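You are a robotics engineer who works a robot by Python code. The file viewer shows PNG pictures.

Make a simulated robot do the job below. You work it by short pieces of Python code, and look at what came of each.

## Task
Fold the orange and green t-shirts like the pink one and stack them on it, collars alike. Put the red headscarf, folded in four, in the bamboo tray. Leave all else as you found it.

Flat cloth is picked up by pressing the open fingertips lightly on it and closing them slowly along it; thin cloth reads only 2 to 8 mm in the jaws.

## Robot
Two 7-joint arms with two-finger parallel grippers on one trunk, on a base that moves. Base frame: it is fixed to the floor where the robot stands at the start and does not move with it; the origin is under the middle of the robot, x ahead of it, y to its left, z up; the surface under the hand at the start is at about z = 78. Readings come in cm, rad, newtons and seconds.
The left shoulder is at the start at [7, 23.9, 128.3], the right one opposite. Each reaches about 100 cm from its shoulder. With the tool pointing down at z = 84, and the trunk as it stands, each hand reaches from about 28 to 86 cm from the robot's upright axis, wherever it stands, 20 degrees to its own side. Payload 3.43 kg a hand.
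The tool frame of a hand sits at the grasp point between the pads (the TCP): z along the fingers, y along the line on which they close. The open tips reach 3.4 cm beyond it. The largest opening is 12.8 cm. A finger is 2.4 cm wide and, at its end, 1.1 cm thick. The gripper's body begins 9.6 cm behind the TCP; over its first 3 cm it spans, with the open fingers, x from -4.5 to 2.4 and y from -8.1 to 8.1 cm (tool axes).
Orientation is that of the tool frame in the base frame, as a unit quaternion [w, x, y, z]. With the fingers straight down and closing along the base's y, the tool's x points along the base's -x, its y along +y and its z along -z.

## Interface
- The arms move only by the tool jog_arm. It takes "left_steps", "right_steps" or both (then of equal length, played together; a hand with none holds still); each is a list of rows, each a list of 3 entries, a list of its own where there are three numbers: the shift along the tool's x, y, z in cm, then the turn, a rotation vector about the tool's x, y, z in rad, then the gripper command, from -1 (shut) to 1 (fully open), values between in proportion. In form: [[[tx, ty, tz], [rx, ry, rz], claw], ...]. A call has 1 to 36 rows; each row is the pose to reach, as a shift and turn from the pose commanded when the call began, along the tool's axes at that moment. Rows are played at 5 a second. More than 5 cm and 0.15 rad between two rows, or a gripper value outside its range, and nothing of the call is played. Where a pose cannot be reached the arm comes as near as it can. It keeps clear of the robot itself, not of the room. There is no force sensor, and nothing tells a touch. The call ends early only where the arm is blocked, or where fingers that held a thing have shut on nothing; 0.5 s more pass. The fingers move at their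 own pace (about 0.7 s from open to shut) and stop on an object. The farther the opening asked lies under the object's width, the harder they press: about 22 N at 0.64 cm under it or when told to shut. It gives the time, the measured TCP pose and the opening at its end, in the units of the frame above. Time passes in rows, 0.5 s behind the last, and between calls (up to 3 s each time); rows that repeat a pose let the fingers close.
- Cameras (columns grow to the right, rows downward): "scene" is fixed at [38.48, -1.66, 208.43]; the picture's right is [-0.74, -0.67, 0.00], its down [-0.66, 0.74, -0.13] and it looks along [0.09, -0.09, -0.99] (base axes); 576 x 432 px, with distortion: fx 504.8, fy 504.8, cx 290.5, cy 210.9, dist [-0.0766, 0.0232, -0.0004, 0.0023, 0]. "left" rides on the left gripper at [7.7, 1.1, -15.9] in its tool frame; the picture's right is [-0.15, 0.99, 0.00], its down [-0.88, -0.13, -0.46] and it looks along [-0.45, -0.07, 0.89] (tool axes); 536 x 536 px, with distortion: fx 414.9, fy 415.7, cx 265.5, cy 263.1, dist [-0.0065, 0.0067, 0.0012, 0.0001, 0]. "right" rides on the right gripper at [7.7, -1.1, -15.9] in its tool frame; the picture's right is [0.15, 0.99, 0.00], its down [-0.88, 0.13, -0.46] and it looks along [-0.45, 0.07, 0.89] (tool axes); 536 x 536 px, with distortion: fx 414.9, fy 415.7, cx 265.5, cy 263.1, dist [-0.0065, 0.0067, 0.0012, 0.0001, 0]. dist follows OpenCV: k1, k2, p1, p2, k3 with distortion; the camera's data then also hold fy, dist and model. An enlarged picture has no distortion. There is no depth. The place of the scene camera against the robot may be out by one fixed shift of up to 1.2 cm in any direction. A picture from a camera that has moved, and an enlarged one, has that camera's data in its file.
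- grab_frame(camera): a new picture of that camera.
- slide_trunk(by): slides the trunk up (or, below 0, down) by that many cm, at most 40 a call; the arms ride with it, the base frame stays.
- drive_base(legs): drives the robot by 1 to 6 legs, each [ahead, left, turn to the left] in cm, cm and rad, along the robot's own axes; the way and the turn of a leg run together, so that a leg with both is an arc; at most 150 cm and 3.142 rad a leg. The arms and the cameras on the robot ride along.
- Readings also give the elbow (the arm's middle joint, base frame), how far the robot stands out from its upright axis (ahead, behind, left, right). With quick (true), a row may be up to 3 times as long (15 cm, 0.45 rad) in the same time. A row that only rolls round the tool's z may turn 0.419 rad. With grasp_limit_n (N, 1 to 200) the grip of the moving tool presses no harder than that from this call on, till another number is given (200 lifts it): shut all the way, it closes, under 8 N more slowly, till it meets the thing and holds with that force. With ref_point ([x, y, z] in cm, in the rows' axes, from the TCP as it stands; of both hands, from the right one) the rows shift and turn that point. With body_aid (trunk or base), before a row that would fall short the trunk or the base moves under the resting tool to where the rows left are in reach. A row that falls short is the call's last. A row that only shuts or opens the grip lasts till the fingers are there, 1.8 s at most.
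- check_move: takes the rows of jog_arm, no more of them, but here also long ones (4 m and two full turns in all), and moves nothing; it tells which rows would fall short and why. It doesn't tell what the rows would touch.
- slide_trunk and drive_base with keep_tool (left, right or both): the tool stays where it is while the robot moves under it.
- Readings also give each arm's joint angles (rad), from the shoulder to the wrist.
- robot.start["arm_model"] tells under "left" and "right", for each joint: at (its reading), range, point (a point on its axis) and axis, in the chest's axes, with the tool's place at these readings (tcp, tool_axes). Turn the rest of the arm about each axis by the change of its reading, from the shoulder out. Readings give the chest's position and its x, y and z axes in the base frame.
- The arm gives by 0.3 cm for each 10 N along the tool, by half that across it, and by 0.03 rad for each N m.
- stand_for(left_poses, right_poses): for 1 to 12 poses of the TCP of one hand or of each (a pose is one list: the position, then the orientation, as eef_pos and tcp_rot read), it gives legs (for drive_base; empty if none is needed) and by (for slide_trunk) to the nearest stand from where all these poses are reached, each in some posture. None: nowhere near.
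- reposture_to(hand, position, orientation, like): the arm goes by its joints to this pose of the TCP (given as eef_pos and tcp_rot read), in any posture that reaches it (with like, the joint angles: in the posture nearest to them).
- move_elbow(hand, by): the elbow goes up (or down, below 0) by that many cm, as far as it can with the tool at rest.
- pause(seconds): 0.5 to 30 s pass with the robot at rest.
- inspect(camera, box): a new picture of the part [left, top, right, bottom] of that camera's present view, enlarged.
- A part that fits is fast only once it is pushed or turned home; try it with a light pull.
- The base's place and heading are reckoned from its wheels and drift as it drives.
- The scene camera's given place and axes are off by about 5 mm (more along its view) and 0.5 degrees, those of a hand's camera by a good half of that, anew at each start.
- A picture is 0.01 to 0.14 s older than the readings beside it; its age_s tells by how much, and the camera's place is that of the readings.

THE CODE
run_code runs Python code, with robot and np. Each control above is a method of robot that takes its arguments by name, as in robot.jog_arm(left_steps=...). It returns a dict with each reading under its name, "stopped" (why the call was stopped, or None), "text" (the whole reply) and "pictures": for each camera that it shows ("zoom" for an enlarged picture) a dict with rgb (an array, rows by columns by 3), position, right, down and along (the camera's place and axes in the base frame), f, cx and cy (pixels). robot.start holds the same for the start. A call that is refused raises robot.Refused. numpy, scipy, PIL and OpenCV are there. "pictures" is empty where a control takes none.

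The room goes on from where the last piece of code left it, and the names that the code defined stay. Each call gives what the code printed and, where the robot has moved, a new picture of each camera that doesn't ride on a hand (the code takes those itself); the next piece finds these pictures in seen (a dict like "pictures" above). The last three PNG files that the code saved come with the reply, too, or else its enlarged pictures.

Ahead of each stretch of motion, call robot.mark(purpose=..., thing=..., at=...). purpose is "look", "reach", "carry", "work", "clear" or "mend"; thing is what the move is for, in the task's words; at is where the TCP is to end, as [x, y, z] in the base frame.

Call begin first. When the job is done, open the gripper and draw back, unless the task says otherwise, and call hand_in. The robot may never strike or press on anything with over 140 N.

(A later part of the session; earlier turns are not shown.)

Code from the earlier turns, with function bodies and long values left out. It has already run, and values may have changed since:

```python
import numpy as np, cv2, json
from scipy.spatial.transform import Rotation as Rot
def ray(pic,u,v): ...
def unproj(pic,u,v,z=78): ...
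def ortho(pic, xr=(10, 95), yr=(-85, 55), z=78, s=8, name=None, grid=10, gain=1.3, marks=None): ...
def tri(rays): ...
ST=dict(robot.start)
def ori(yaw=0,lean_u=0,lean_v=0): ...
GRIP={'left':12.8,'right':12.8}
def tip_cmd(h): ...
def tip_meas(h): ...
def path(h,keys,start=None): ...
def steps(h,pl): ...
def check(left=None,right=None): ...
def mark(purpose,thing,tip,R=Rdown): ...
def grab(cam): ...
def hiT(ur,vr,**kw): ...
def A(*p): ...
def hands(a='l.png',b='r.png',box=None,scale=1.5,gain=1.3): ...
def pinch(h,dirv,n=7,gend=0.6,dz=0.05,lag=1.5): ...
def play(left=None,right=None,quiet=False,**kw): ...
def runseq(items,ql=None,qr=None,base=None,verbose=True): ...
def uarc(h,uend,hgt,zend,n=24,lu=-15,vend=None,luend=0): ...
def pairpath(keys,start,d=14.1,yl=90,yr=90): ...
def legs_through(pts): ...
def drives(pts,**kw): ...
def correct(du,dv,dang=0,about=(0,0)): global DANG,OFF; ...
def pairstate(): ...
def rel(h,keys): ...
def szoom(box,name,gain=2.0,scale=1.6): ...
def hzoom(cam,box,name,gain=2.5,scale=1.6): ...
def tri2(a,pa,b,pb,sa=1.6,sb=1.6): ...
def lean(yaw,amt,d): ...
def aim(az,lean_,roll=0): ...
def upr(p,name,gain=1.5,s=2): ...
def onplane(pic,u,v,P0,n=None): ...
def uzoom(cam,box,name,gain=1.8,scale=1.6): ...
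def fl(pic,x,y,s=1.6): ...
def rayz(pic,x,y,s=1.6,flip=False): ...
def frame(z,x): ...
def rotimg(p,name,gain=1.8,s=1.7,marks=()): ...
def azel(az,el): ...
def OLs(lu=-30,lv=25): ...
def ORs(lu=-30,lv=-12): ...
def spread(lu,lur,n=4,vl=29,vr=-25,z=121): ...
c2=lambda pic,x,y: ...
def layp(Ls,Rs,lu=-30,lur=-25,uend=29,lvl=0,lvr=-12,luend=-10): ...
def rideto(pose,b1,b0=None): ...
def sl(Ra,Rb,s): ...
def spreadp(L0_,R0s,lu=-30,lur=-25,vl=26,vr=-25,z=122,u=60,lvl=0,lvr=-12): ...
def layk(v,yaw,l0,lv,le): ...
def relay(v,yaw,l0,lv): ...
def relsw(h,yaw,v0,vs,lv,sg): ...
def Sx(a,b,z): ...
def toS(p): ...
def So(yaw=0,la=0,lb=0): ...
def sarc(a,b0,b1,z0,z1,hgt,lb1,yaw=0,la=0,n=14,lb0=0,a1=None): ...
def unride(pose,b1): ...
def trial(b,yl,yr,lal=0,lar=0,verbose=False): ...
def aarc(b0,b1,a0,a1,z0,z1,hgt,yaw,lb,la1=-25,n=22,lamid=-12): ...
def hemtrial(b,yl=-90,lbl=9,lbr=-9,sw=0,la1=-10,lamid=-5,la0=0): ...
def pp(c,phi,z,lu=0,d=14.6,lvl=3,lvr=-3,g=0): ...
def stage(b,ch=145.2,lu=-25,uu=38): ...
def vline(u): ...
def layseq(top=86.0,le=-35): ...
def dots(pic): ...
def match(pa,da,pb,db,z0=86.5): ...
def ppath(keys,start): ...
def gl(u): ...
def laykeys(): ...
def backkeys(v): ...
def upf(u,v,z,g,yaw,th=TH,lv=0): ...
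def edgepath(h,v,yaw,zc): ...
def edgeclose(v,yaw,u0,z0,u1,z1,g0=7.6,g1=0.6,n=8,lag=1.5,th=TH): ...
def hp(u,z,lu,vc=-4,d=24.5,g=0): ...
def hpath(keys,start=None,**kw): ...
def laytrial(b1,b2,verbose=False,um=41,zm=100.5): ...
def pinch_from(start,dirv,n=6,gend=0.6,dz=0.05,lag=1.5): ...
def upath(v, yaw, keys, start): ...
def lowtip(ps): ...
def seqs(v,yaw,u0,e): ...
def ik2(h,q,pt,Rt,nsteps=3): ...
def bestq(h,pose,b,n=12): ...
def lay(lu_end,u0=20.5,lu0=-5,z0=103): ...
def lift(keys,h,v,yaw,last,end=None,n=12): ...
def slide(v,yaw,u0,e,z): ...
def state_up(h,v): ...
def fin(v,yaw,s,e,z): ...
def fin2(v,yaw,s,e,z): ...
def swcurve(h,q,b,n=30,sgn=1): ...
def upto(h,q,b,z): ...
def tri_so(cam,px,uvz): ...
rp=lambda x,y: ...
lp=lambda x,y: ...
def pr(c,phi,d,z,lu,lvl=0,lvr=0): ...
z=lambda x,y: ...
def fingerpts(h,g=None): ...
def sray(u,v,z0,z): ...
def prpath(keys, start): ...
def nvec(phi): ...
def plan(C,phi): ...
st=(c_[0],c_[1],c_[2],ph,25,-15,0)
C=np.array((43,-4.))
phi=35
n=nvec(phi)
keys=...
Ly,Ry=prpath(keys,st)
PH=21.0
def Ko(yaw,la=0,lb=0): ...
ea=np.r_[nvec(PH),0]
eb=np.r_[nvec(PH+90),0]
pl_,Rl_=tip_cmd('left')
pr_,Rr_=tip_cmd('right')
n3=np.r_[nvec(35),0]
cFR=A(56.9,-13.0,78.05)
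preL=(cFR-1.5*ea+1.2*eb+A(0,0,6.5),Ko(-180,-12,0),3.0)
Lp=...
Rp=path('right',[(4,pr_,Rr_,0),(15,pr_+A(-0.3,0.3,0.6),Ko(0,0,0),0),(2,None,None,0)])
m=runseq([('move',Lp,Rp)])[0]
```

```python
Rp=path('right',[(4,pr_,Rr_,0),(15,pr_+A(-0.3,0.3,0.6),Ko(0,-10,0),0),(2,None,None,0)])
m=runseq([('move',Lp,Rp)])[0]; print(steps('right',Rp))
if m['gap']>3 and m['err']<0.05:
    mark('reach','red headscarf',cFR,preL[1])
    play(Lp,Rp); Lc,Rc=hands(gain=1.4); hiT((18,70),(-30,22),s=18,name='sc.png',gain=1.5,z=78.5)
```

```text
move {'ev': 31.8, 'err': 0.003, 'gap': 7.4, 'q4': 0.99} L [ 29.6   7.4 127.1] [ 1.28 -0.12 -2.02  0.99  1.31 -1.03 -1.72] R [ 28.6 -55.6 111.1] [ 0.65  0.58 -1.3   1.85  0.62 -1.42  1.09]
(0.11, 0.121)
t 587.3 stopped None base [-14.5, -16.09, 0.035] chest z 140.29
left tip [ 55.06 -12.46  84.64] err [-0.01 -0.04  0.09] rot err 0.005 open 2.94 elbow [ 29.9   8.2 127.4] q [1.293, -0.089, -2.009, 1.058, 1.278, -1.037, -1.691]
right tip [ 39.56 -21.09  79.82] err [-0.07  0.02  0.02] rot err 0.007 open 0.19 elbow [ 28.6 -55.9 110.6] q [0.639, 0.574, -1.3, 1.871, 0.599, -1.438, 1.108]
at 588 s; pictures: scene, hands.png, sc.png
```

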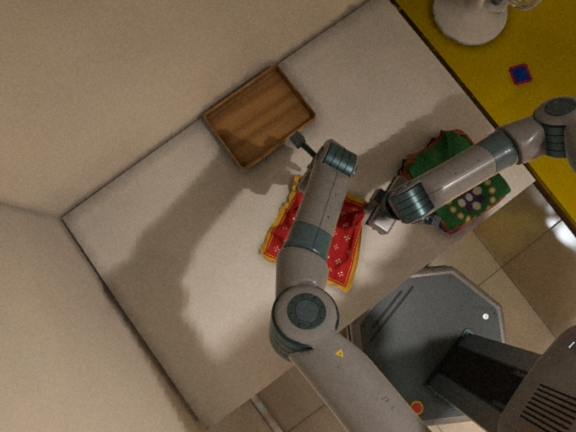

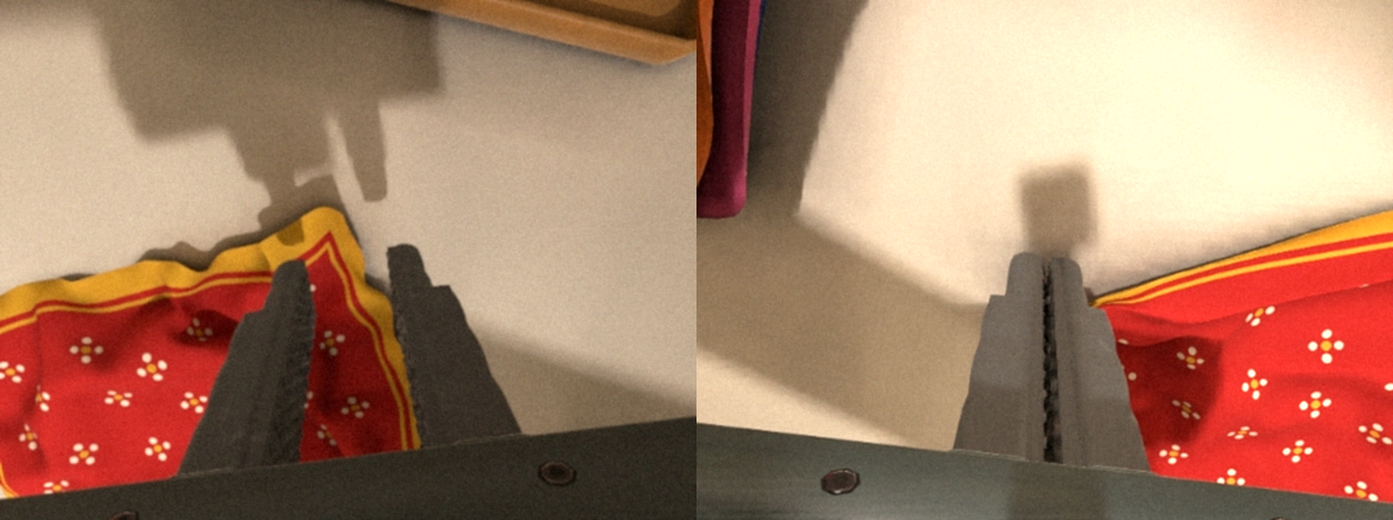

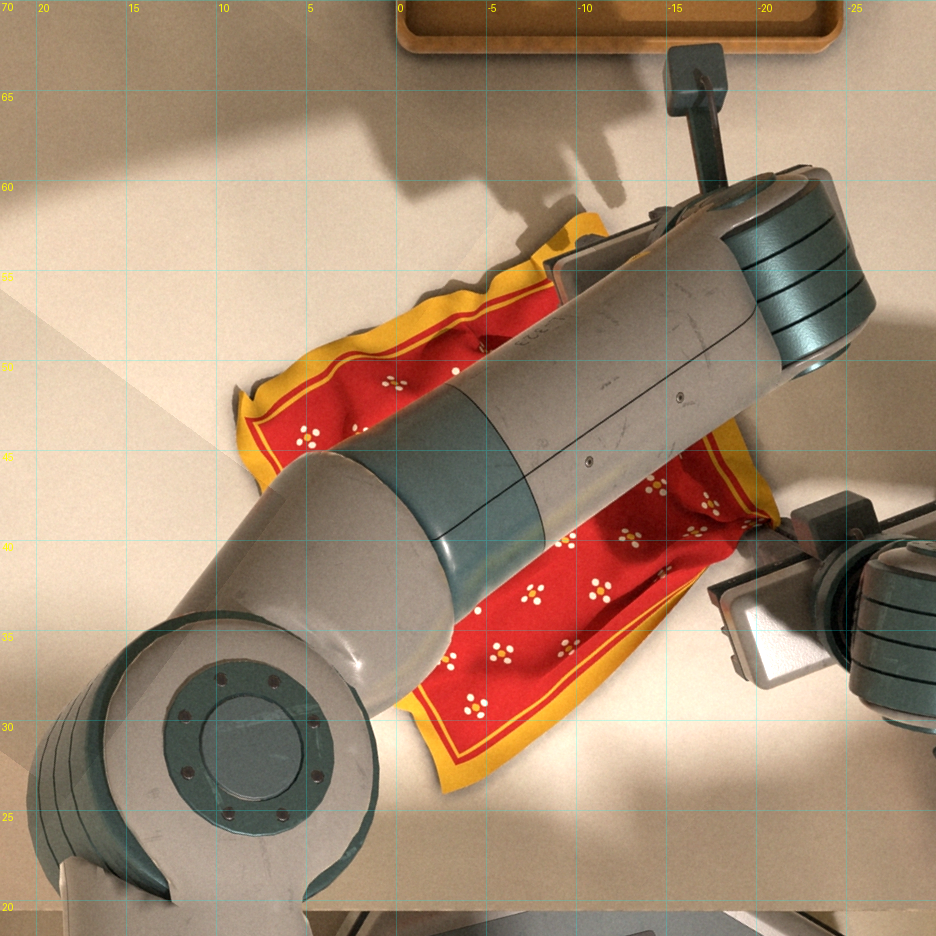

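```python
Sc=grab('scene')
ZL=hzoom('left',(170,130,330,290),'z1.png',gain=1.8)
ortho(Lc,(46,62),(-20,2),z=78.5,s=40,name='z2.png',grid=1,gain=1.7)
print('tip',tri_so(Lc,lp(326,207),(58.2,-10.5,78.5)),'flower',tri_so(Lc,lp(86,349),(48.7,0.1,78.5)))
print('tray corner',unproj(Lc,*lp(662,66),78.05))
```

```text
tip (array([ 58.03, -10.56,  78.9 ]), [0.16, 0.16]) flower (array([48.51, -0.01, 79.07]), [0.2, 0.2])
tray corner [ 67.29 -24.21  78.05]
at 588 s; pictures: z1.png, z2.png
```

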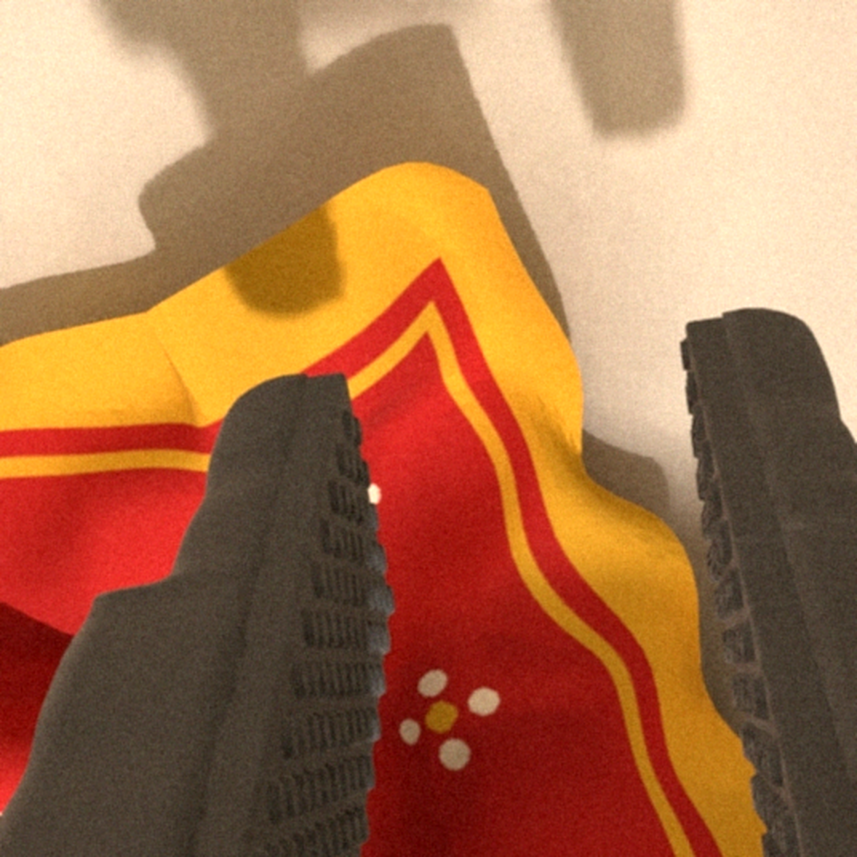

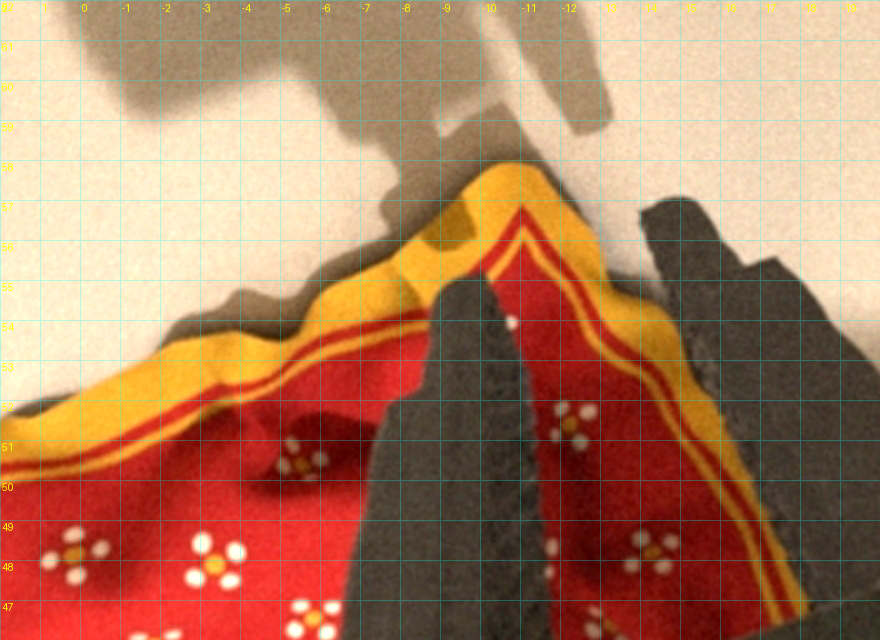

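```python
p,R=tip_meas('left'); g=ST['left_opening']
F=[p+R@A(1.2,s*(g/2+0.55),0) for s in (1,-1)]; print(np.round(F,2), Lc['position'])
sh=unproj(ZL,640/1.6,135/1.6,78.05); print('finger shadow',sh)
Ff=min(F,key=lambda q:q[1]); Fc=p+R@A(-1.2,0,0)+(Ff-p-R@A(1.2,0,0))
for nm,f in (('+x edge',Ff),('-x edge',Fc)):
    Ld=(sh-f)/(f[2]-78.05); print(nm,f.round(2),Ld.round(2))
    for px,ps in (((415,163),(425,25)),((487,190),(452,30)),((150,310),(142,195))):
        s=unproj(ZL,ps[0]/1.6,ps[1]/1.6,78.05)
        P,res=tri([(ZL['position'],ray(ZL,px[0]/1.6,px[1]/1.6)),(s,-Ld/np.linalg.norm(Ld))]); print('  ',px,P.round(2),res)
```

```text
[[ 56.88 -13.93  84.9 ]
 [ 55.44 -10.16  84.88]] [ 58.79 -12.12 105.22]
finger shadow [ 58.75 -13.07  78.05]
+x edge [ 56.88 -13.93  84.9 ] [ 0.27  0.13 -1.  ]
   (415, 163) [ 58.05 -10.9   83.01] [0.05, 0.05]
   (487, 190) [ 57.93 -11.48  83.66] [0.13, 0.13]
   (150, 310) [55.88 -8.05 81.23] [0.23, 0.23]
-x edge [ 54.68 -14.77  84.4 ] [ 0.64  0.27 -1.  ]
   (415, 163) [ 57.97 -10.79  80.25] [0.13, 0.13]
   (487, 190) [ 57.81 -11.42  80.62] [0.09, 0.09]
   (150, 310) [55.67 -7.96 79.79] [0.08, 0.08]
at 588 s; pictures: none, as the robot has not moved
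```

```python
PH=26.5; ea=np.r_[nvec(PH),0]; eb=np.r_[nvec(PH+90),0]
gpos=A(56.55,-11.45,78.17)
Lp=path('left',[(3,gpos+A(0,0,3.2),Ko(-180,-6,0),2.8),(5,gpos,Ko(-180,-5,0),2.8)])
Rp=path('right',[(8,None,Ko(0,-10,0),0)])
print(runseq([('move',Lp,Rp)])[0])
play(Lp,Rp); ZL=hzoom('left',(170,130,370,330),'z1.png',gain=1.8); Lc,Rc=hands(gain=1.4)
```

```text
move {'ev': 6.3, 'err': 0.072, 'gap': 8.9, 'q4': 0.63} L [ 26.4   4.6 119.6] [ 1.05 -0.15 -1.67  0.63  1.17 -1.11 -1.99] R [ 28.9 -56.  111.5] [ 0.66  0.59 -1.32  1.85  0.64 -1.39  1.  ]
{'ev': 6.3, 'err': 0.072, 'gap': 8.9, 'q4': 0.63}
t 590.7 stopped None base [-14.5, -16.09, 0.035] chest z 140.29
left tip [ 56.59 -11.5   78.2 ] err [ 0.04 -0.05  0.03] rot err 0.002 open 2.94 elbow [ 27.5   1.2 121.3] q [1.115, -0.234, -1.904, 0.52, 1.431, -1.035, -2.046]
right tip [ 39.63 -21.18  79.82] err [-0.   -0.07  0.02] rot err 0.005 open 0.19 elbow [ 29.  -56.3 111.1] q [0.656, 0.586, -1.319, 1.871, 0.618, -1.41, 1.019]
at 591 s; pictures: scene, z1.png, hands.png
```

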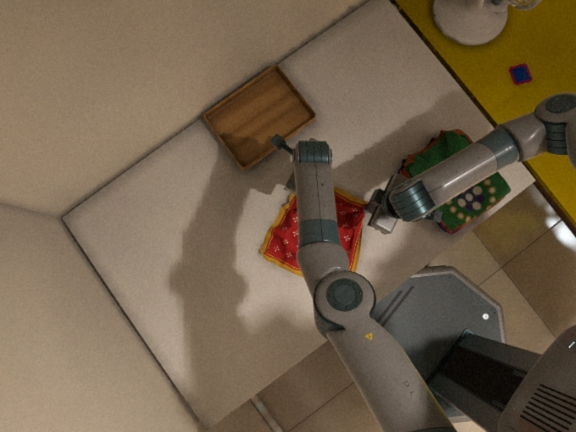

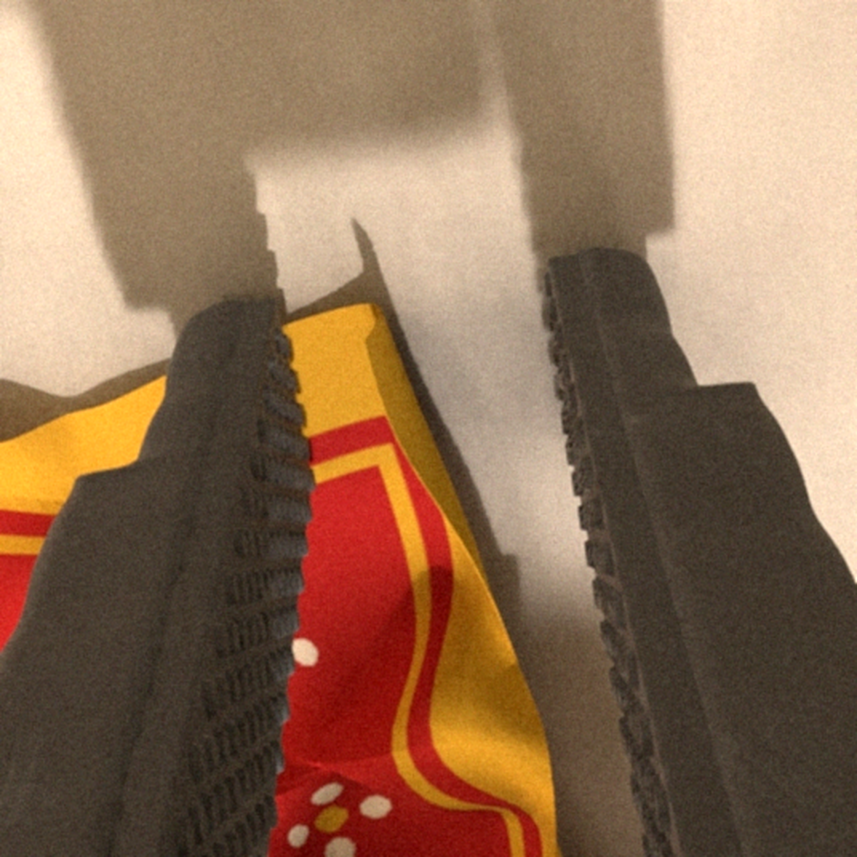

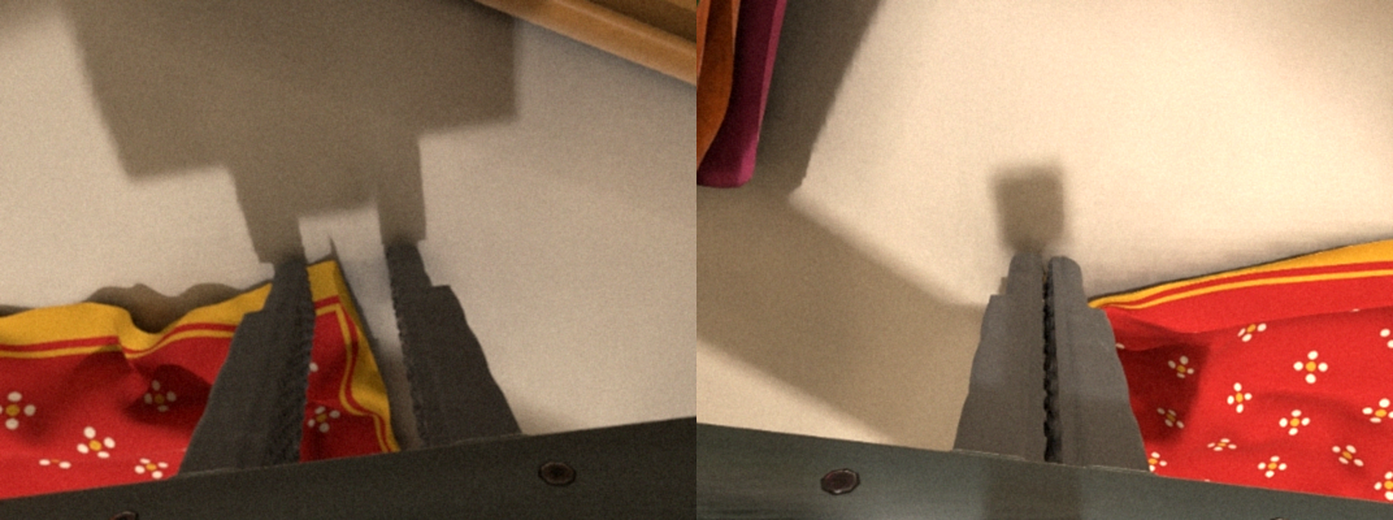

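```python
GRIP['left']=2.9
Lp=pinch('left',eb,n=6,gend=0.5,dz=0.05,lag=1.2)
mark('work','red headscarf',A(48,8,79.5),Ko(-180,0,25))
play(Lp,None); ZL=hzoom('left',(170,130,370,330),'z1.png',gain=1.8); Lc,Rc=hands(gain=1.4)
print(np.linalg.norm(tip_meas('left')[0]-tip_meas('right')[0]))
```

```text
t 593.6 stopped None base [-14.5, -16.09, 0.035] chest z 140.29
left tip [ 56.08 -10.4   78.28] err [ 0.06 -0.03  0.06] rot err 0.002 open 0.16 elbow [ 27.8   3.3 121.6] q [1.129, -0.185, -1.908, 0.607, 1.414, -1.037, -2.0]
right tip [ 39.62 -21.19  79.83] err [-0.01 -0.08  0.03] rot err 0.005 open 0.19 elbow [ 29.  -56.3 111.1] q [0.654, 0.586, -1.319, 1.873, 0.618, -1.41, 1.019]
19.738875302050605
at 595 s; pictures: scene, z1.png, hands.png
```

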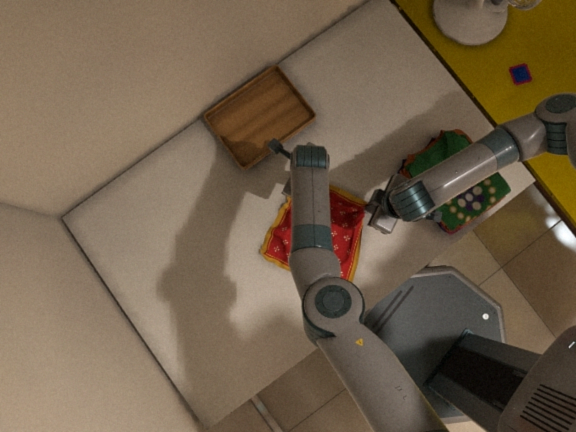

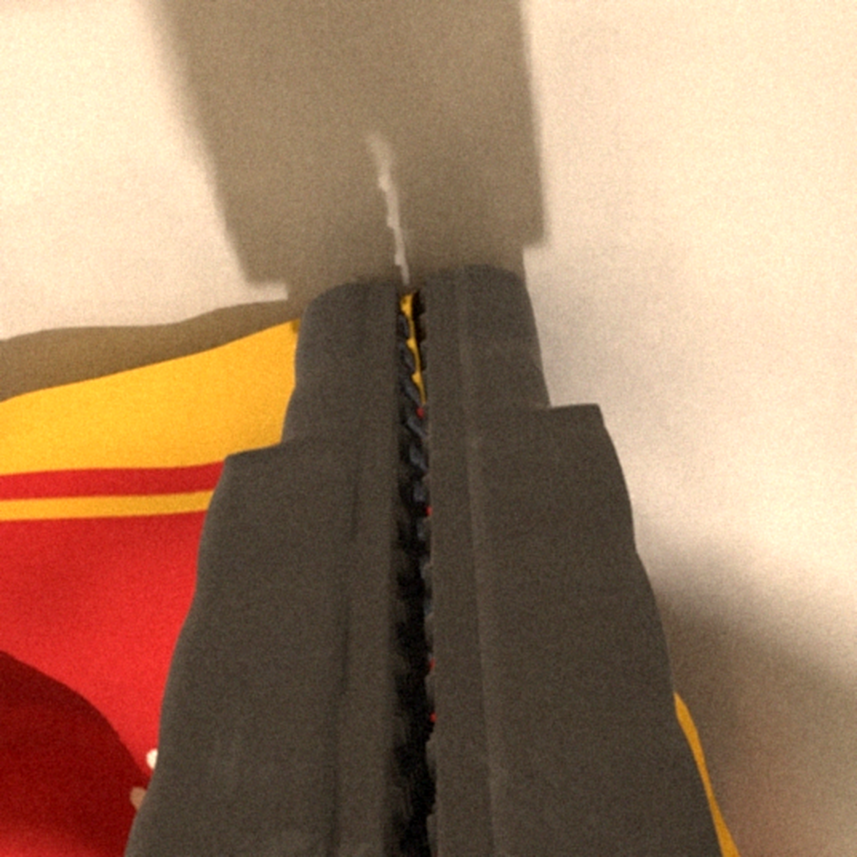

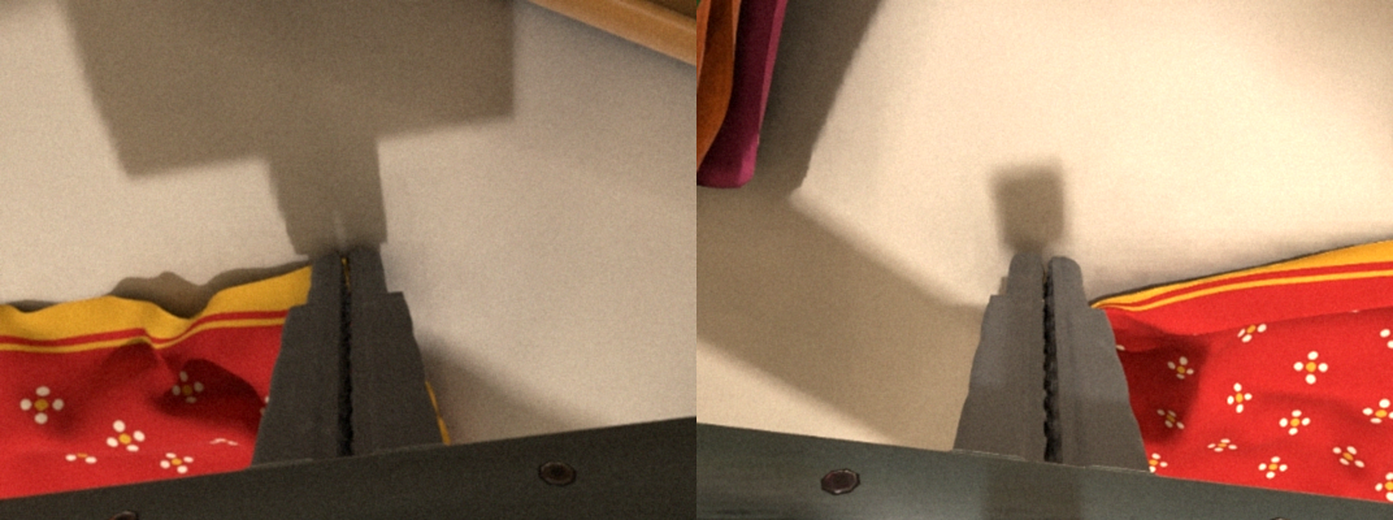

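```python
KO=A(26.0,-2.6,0)
def Kx(a,b,z): return KO+a*ea+b*eb+A(0,0,z)
def toK(p): d=np.array(p,float)[:2]-KO[:2]; return np.array([d@ea[:2],d@eb[:2]]).round(2)
print(toK(tip_cmd('left')[0]),toK(tip_cmd('right')[0]))
hiT((20,62),(-26,14),s=22,name='sc.png',gain=1.6,z=78.5,grid=2)
def karc(a0,a1,b0_,b1,z0,z1,hgt,yaw,la0,la1,lb1,n=20,yaw1=None):
    out=[]
    for i in range(1,n+1):
        s=i/n; s=0.5*s+0.5*(3*s*s-2*s**3); an=np.pi*s; w=(1-np.cos(an))/2; w=0.65*w+0.35*s
        sa=np.clip((s-0.03)/0.3,0,1)
        out.append((Kx(a0+(a1-a0)*sa,b0_+(b1-b0_)*w,z0+hgt*np.sin(an)+(z1-z0)*s),Ko(yaw if yaw1 is None else yaw+(yaw1-yaw)*s,la0+(la1-la0)*s,lb1*s),0))
    return out
kl,kr=toK(tip_cmd('left')[0]),toK(tip_cmd('right')[0])
for lb,la in ((28,-10),(20,-10),(20,0),(12,0),(28,10)):
    LA=karc(kl[0],24.2,kl[1],-2.2,78.25,79.6,8.8,-180,-5,-5,28); RA=karc(kr[0],2.0,kr[1],-2.0,79.8,79.6,8.0,0,-10,la,lb)
    print(lb,la,steps('left',LA),steps('right',RA)); runseq([('move',LA,RA)]); check(LA,RA)
```

```text
[ 23.39 -20.35] [  3.94 -22.65]
28 -10 (1.69, 0.03) (1.87, 0.03)
move {'ev': 31.1, 'err': 0.006, 'gap': 10.7, 'q4': 0.62} L [ 13.1  31.  116.1] [ 0.87  0.53 -1.41  1.31  1.28 -0.78 -2.24] R [ 26.1 -26.8 108.9] [ 0.73 -0.11 -1.66  1.41  0.48 -1.91  1.36]
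every row is in reach {'left': (1.69, 0.03), 'right': (1.87, 0.03)}
20 -10 (1.69, 0.03) (1.84, 0.022)
move {'ev': 31.1, 'err': 0.006, 'gap': 10.7, 'q4': 0.62} L [ 13.1  31.  116.1] [ 0.87  0.53 -1.41  1.31  1.28 -0.78 -2.24] R [ 26.  -30.6 107.3] [ 0.68 -0.02 -1.56  1.53  0.43 -1.86  1.3 ]
every row is in reach {'left': (1.69, 0.03), 'right': (1.84, 0.022)}
20 0 (1.69, 0.03) (1.84, 0.024)
move {'ev': 31.1, 'err': 0.006, 'gap': 9.3, 'q4': 0.62} L [ 13.1  31.  116.1] [ 0.87  0.53 -1.41  1.31  1.28 -0.78 -2.24] R [ 26.9 -28.8 108.7] [ 0.72 -0.06 -1.51  1.41  0.61 -1.86  1.23]
every row is in reach {'left': (1.69, 0.03), 'right': (1.84, 0.024)}
12 0 (1.69, 0.03) (1.81, 0.017)
move {'ev': 31.1, 'err': 0.006, 'gap': 10.7, 'q4': 0.62} L [ 13.1  31.  116.1] [ 0.87  0.53 -1.41  1.31  1.28 -0.78 -2.24] R [ 27.7 -32.2 108.2] [ 0.71  0.03 -1.46  1.51  0.64 -1.78  1.21]
every row is in reach {'left': (1.69, 0.03), 'right': (1.81, 0.017)}
28 10 (1.69, 0.03) (1.87, 0.037)
move {'ev': 31.1, 'err': 0.051, 'gap': 4.8, 'q4': 0.62} L [ 13.1  31.  116.1] [ 0.87  0.53 -1.41  1.31  1.28 -0.78 -2.24] R [ 28.5 -24.8 112.1] [ 0.83 -0.14 -1.63  1.21  0.86 -1.87  1.22]
every row is in reach {'left': (1.69, 0.03), 'right': (1.87, 0.037)}
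at 600 s; pictures: scene, sc.png
```

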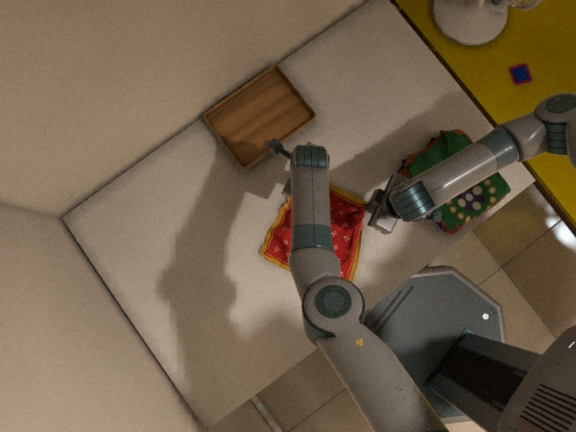

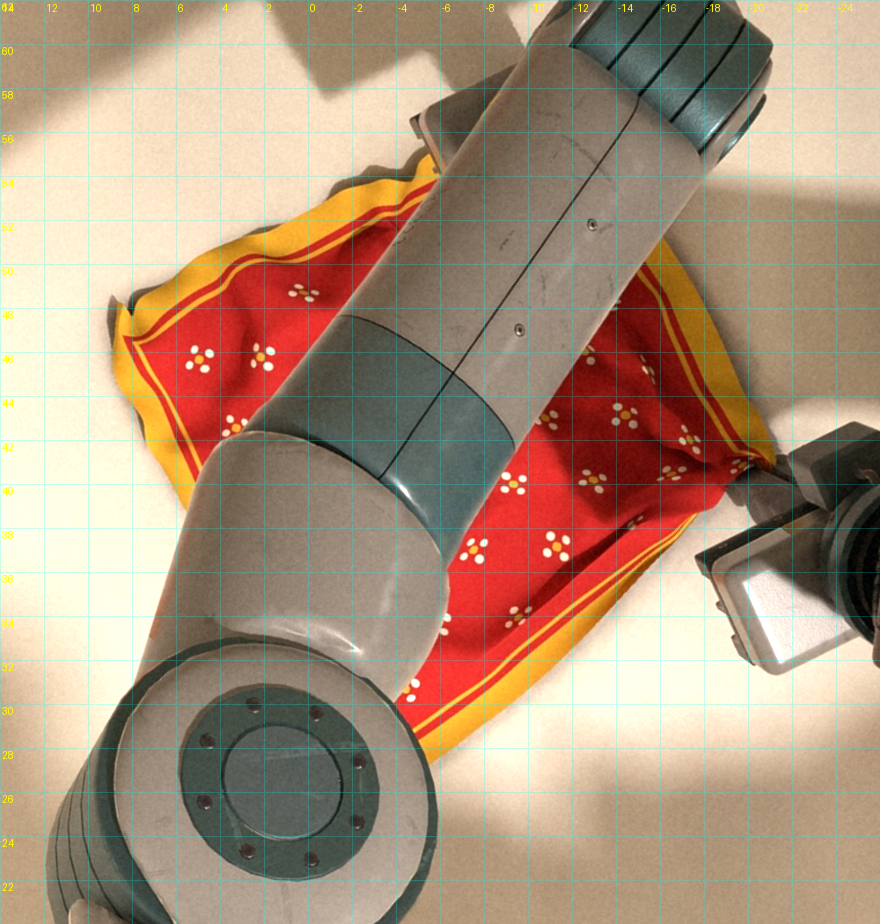

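```python
LA=karc(kl[0],24.2,kl[1],-2.2,78.25,79.6,9.2,-180,-5,-5,28); RA=karc(kr[0],2.0,kr[1],-2.0,79.8,79.6,8.4,0,-10,-6,22)
play(LA[:13],RA[:13]); Lc,Rc=hands(gain=1.4); hiT((20,62),(-26,14),s=22,name='sc.png',gain=1.6,z=78.5,grid=2)
```

```text
t 607.0 stopped None base [-14.5, -16.09, 0.035] chest z 140.37
left tip [50.76  2.11 86.93] err [0.03 0.07 0.05] rot err 0.004 open 0.16 elbow [ 22.2  29.1 128.2] q [1.286, 0.44, -1.887, 1.447, 1.344, -0.768, -1.834]
right tip [31.04 -8.21 86.69] err [-0.02  0.06 -0.01] rot err 0.003 open 0.19 elbow [ 34.8 -35.8 114.5] q [0.929, 0.138, -1.649, 1.822, 0.757, -1.829, 1.475]
at 609 s; pictures: scene, hands.png, sc.png
```

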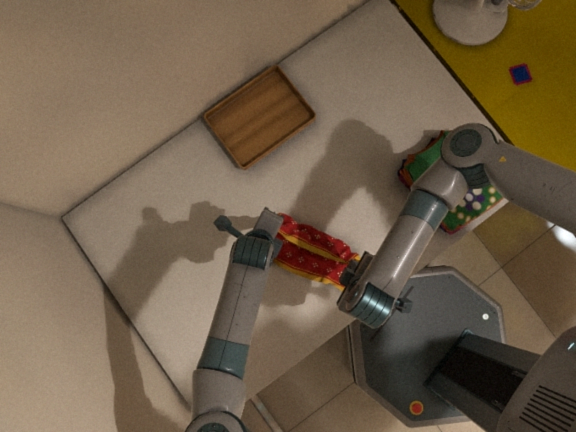

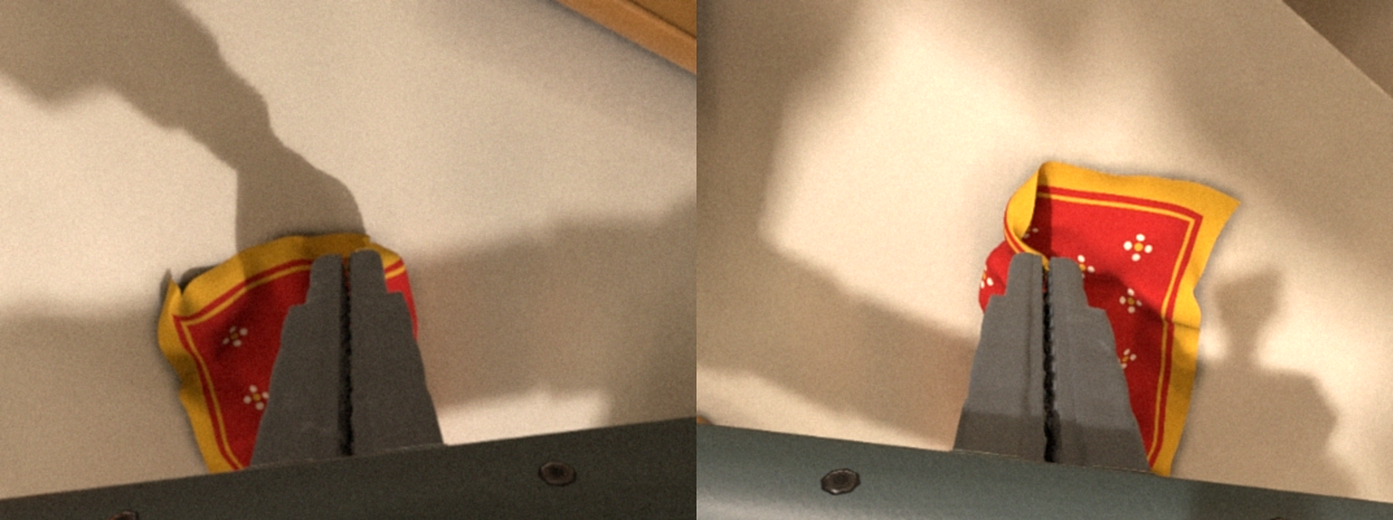

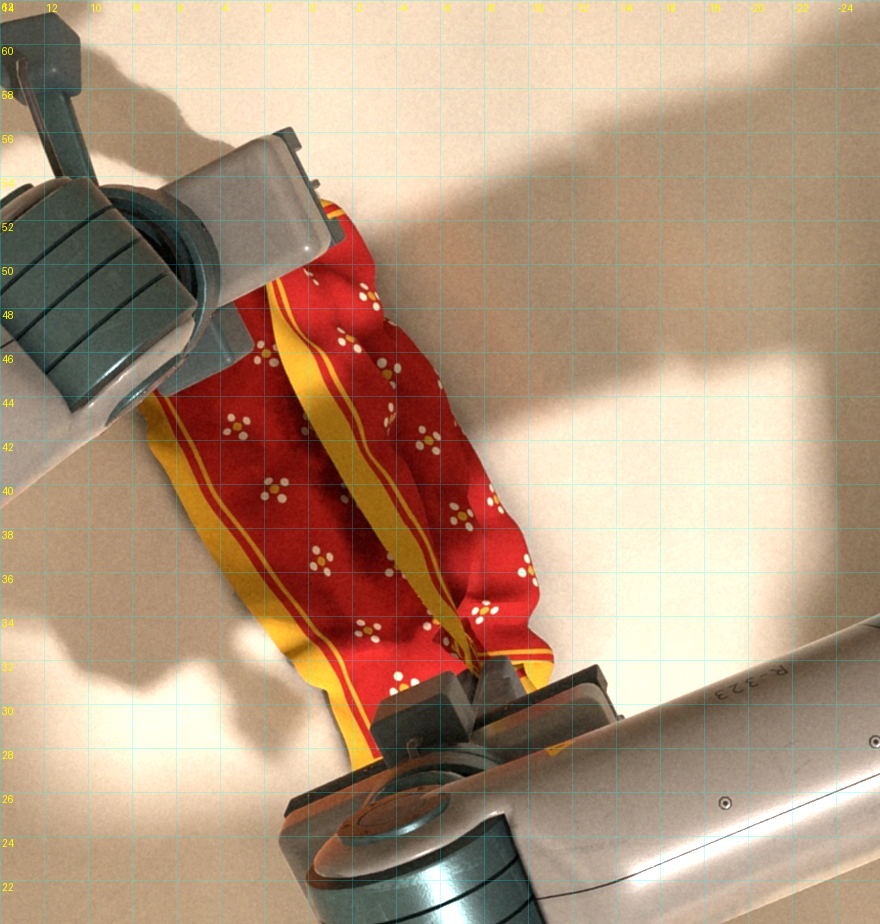

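```python
for nm,pic,px in (('FL tip',Lc,lp(170,272)),('FL L',Lc,lp(175,317)),('FL side',Lc,lp(157,335)),('side',Lc,lp(185,405)),('far',Lc,lp(240,251)),('far2',Lc,lp(300,236)),('NL tip',Rc,rp(1241,201)),('NL L',Rc,rp(1201,216)),('near',Rc,rp(1130,172)),('near2',Rc,rp(1048,163)),('side',Rc,rp(1198,380))):
    print(nm,toK(unproj(pic,*px,78.2)),toK(unproj(pic,*px,79.2)))
print(toK(tip_meas('left')[0]),toK(tip_meas('right')[0]))
ZS=szoom((265,195,385,315),'z1.png',gain=2.2)
```

```text
FL tip [24.87 -0.5 ] [25.06 -0.54]
FL L [22.56 -0.11] [22.84 -0.16]
FL side [21.87  1.  ] [22.17  0.91]
side [17.64  0.72] [18.1   0.64]
far [25.11 -4.13] [25.3  -4.03]
far2 [25.17 -7.37] [25.36 -7.16]
NL tip [-0.71 -0.39] [-0.99 -0.51]
NL L [ 0.39 -1.93] [ 0.07 -1.99]
near [-0.94 -5.73] [-1.21 -5.65]
near2 [-0.53 -9.79] [-0.82 -9.55]
side [9.64 0.61] [8.96 0.45]
[24.25 -6.84] [ 2.01 -7.27]
at 610 s; pictures: z1.png
```

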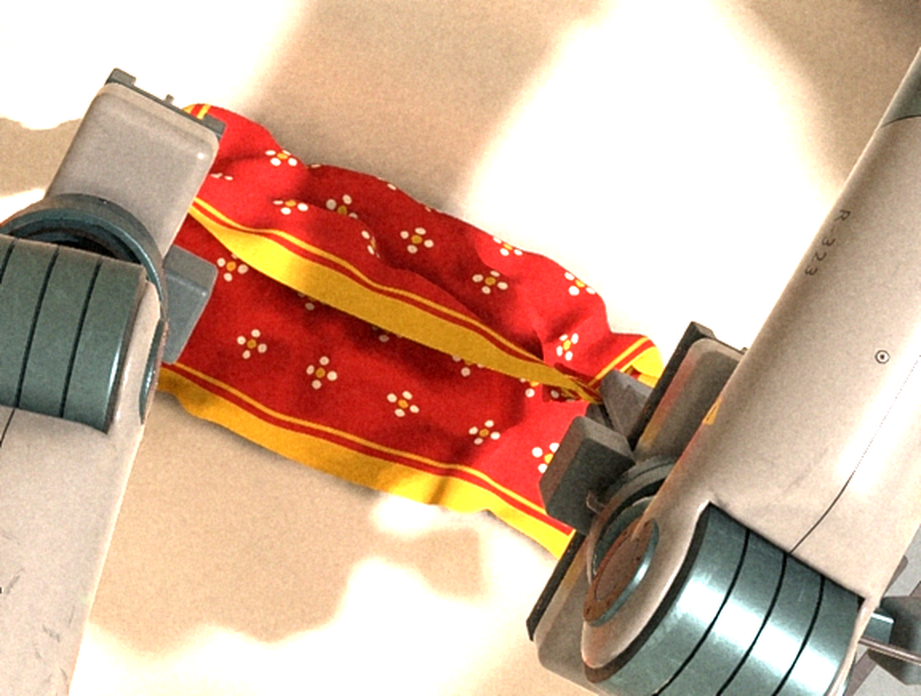

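```python
Lp=path('left',[(3,Kx(24.1,-3.9,84.2),Ko(-180,-5,24),0),(3,Kx(24.0,-2.1,81.0),Ko(-180,-5,29),0),(3,Kx(23.9,-1.4,79.3),Ko(-180,-5,31),0)])
Rp=path('right',[(3,Kx(1.6,-4.3,84.1),Ko(0,-7,19),0),(3,Kx(1.3,-2.4,81.0),Ko(0,-6,23),0),(3,Kx(1.2,-1.6,79.2),Ko(0,-6,25),0)])
print(runseq([('move',Lp,Rp)])[0])
play(Lp,Rp); Lc,Rc=hands(gain=1.4); hiT((20,62),(-26,14),s=22,name='sc.png',gain=1.6,z=78.5,grid=2)
```

```text
move {'ev': 32.6, 'err': 0.003, 'gap': 12.8, 'q4': 1.31} L [ 15.9  32.6 121.5] [ 1.07  0.56 -1.81  1.31  1.56 -0.49 -2.28] R [ 28.9 -26.2 111.7] [ 0.84 -0.1  -1.77  1.41  0.7  -1.81  1.44]
{'ev': 32.6, 'err': 0.003, 'gap': 12.8, 'q4': 1.31}
t 612.7 stopped None base [-14.5, -16.09, 0.035] chest z 140.39
left tip [48.12  6.89 79.29] err [ 0.11  0.08 -0.01] rot err 0.006 open 0.16 elbow [ 15.8  32.7 121.9] q [1.08, 0.572, -1.824, 1.335, 1.546, -0.473, -2.251]
right tip [27.76 -3.44 79.17] err [-0.02  0.05 -0.03] rot err 0.006 open 0.19 elbow [ 29.6 -26.1 112.5] q [0.864, -0.115, -1.81, 1.426, 0.737, -1.792, 1.489]
at 615 s; pictures: scene, hands.png, sc.png
```

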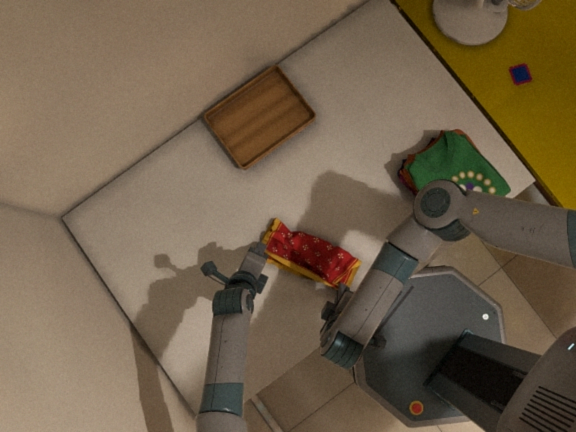

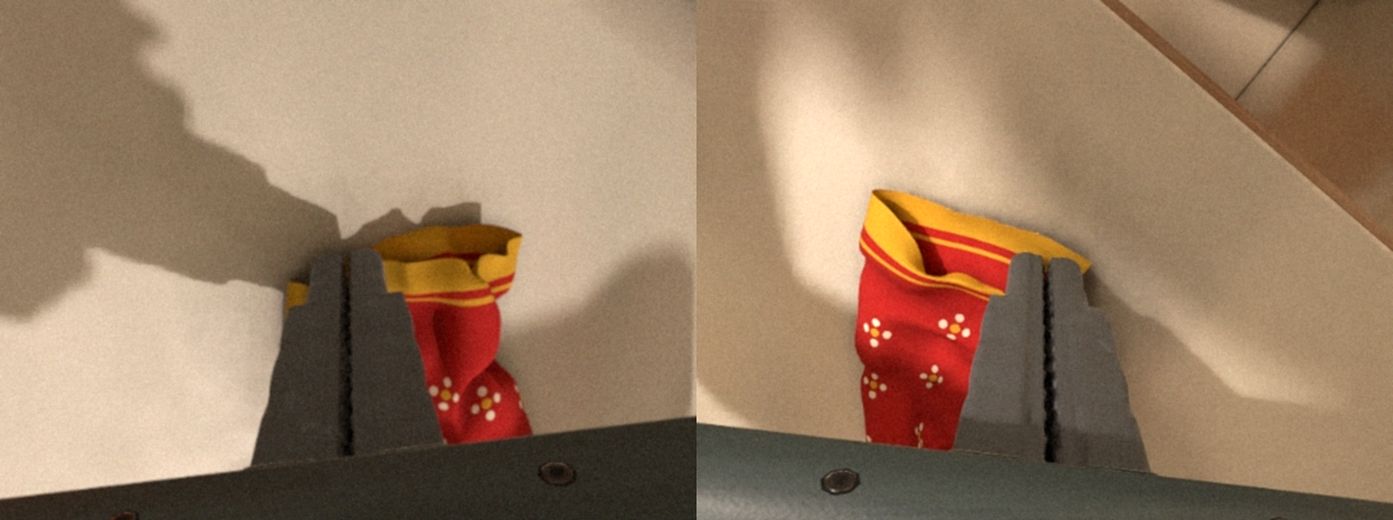

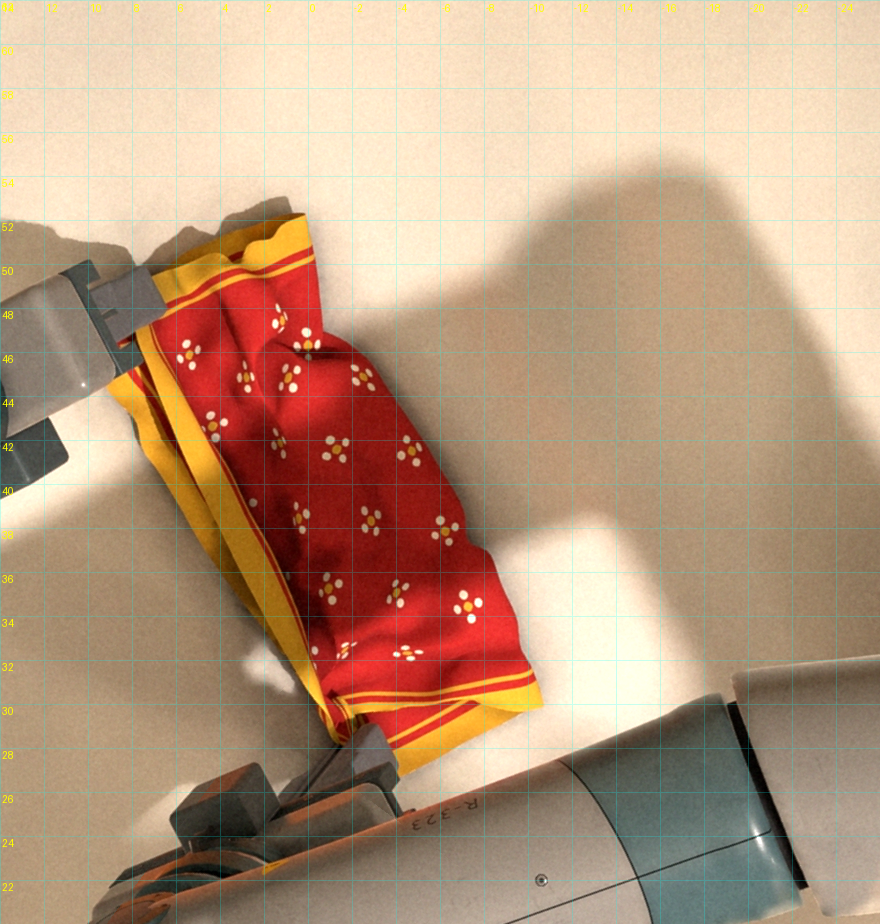

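```python
Lp=path('left',[(4,Kx(23.9,-0.5,79.6),Ko(-180,-5,31),2.2),(3,Kx(23.9,0.6,83.0),Ko(-180,-5,28),2.2),(6,Kx(21,-5,88),Ko(-180,-5,8),2.2)])
Rp=path('right',[(4,Kx(0.9,-0.9,79.5),Ko(0,-6,25),2.2),(3,Kx(0.2,0.2,83.0),Ko(0,-6,22),2.2),(6,Kx(2,-6,88),Ko(0,-8,4),2.2)])
print(runseq([('move',Lp,Rp)])[0]); print(steps('left',Lp),steps('right',Rp))
mark('clear','red headscarf',Lp[-1][0],Lp[-1][1])
play(Lp,Rp); Lc,Rc=hands(gain=1.4); hiT((20,62),(-26,14),s=22,name='sc.png',gain=1.6,z=79,grid=2)
```

```text
move {'ev': 34.8, 'err': 0.003, 'gap': 9.9, 'q4': 1.31} L [ 24.1  27.5 130.5] [ 1.35  0.38 -1.96  1.52  1.29 -0.95 -1.65] R [ 35.9 -39.5 115.9] [ 0.95  0.24 -1.62  1.92  0.8  -1.65  1.47]
{'ev': 34.8, 'err': 0.003, 'gap': 9.9, 'q4': 1.31}
(2.13, 0.058) (2.19, 0.053)
t 618.0 stopped None base [-14.5, -16.09, 0.035] chest z 140.41
left tip [47.08  2.3  88.1 ] err [0.05 0.   0.1 ] rot err 0.004 open 2.21 elbow [ 23.8  27.9 130.5] q [1.353, 0.4, -1.95, 1.559, 1.26, -0.963, -1.634]
right tip [30.46 -7.15 88.06] err [-0.   -0.07  0.06] rot err 0.001 open 2.19 elbow [ 37.1 -39.1 117.3] q [1.002, 0.225, -1.681, 1.93, 0.822, -1.621, 1.527]
at 618 s; pictures: scene, hands.png, sc.png
```

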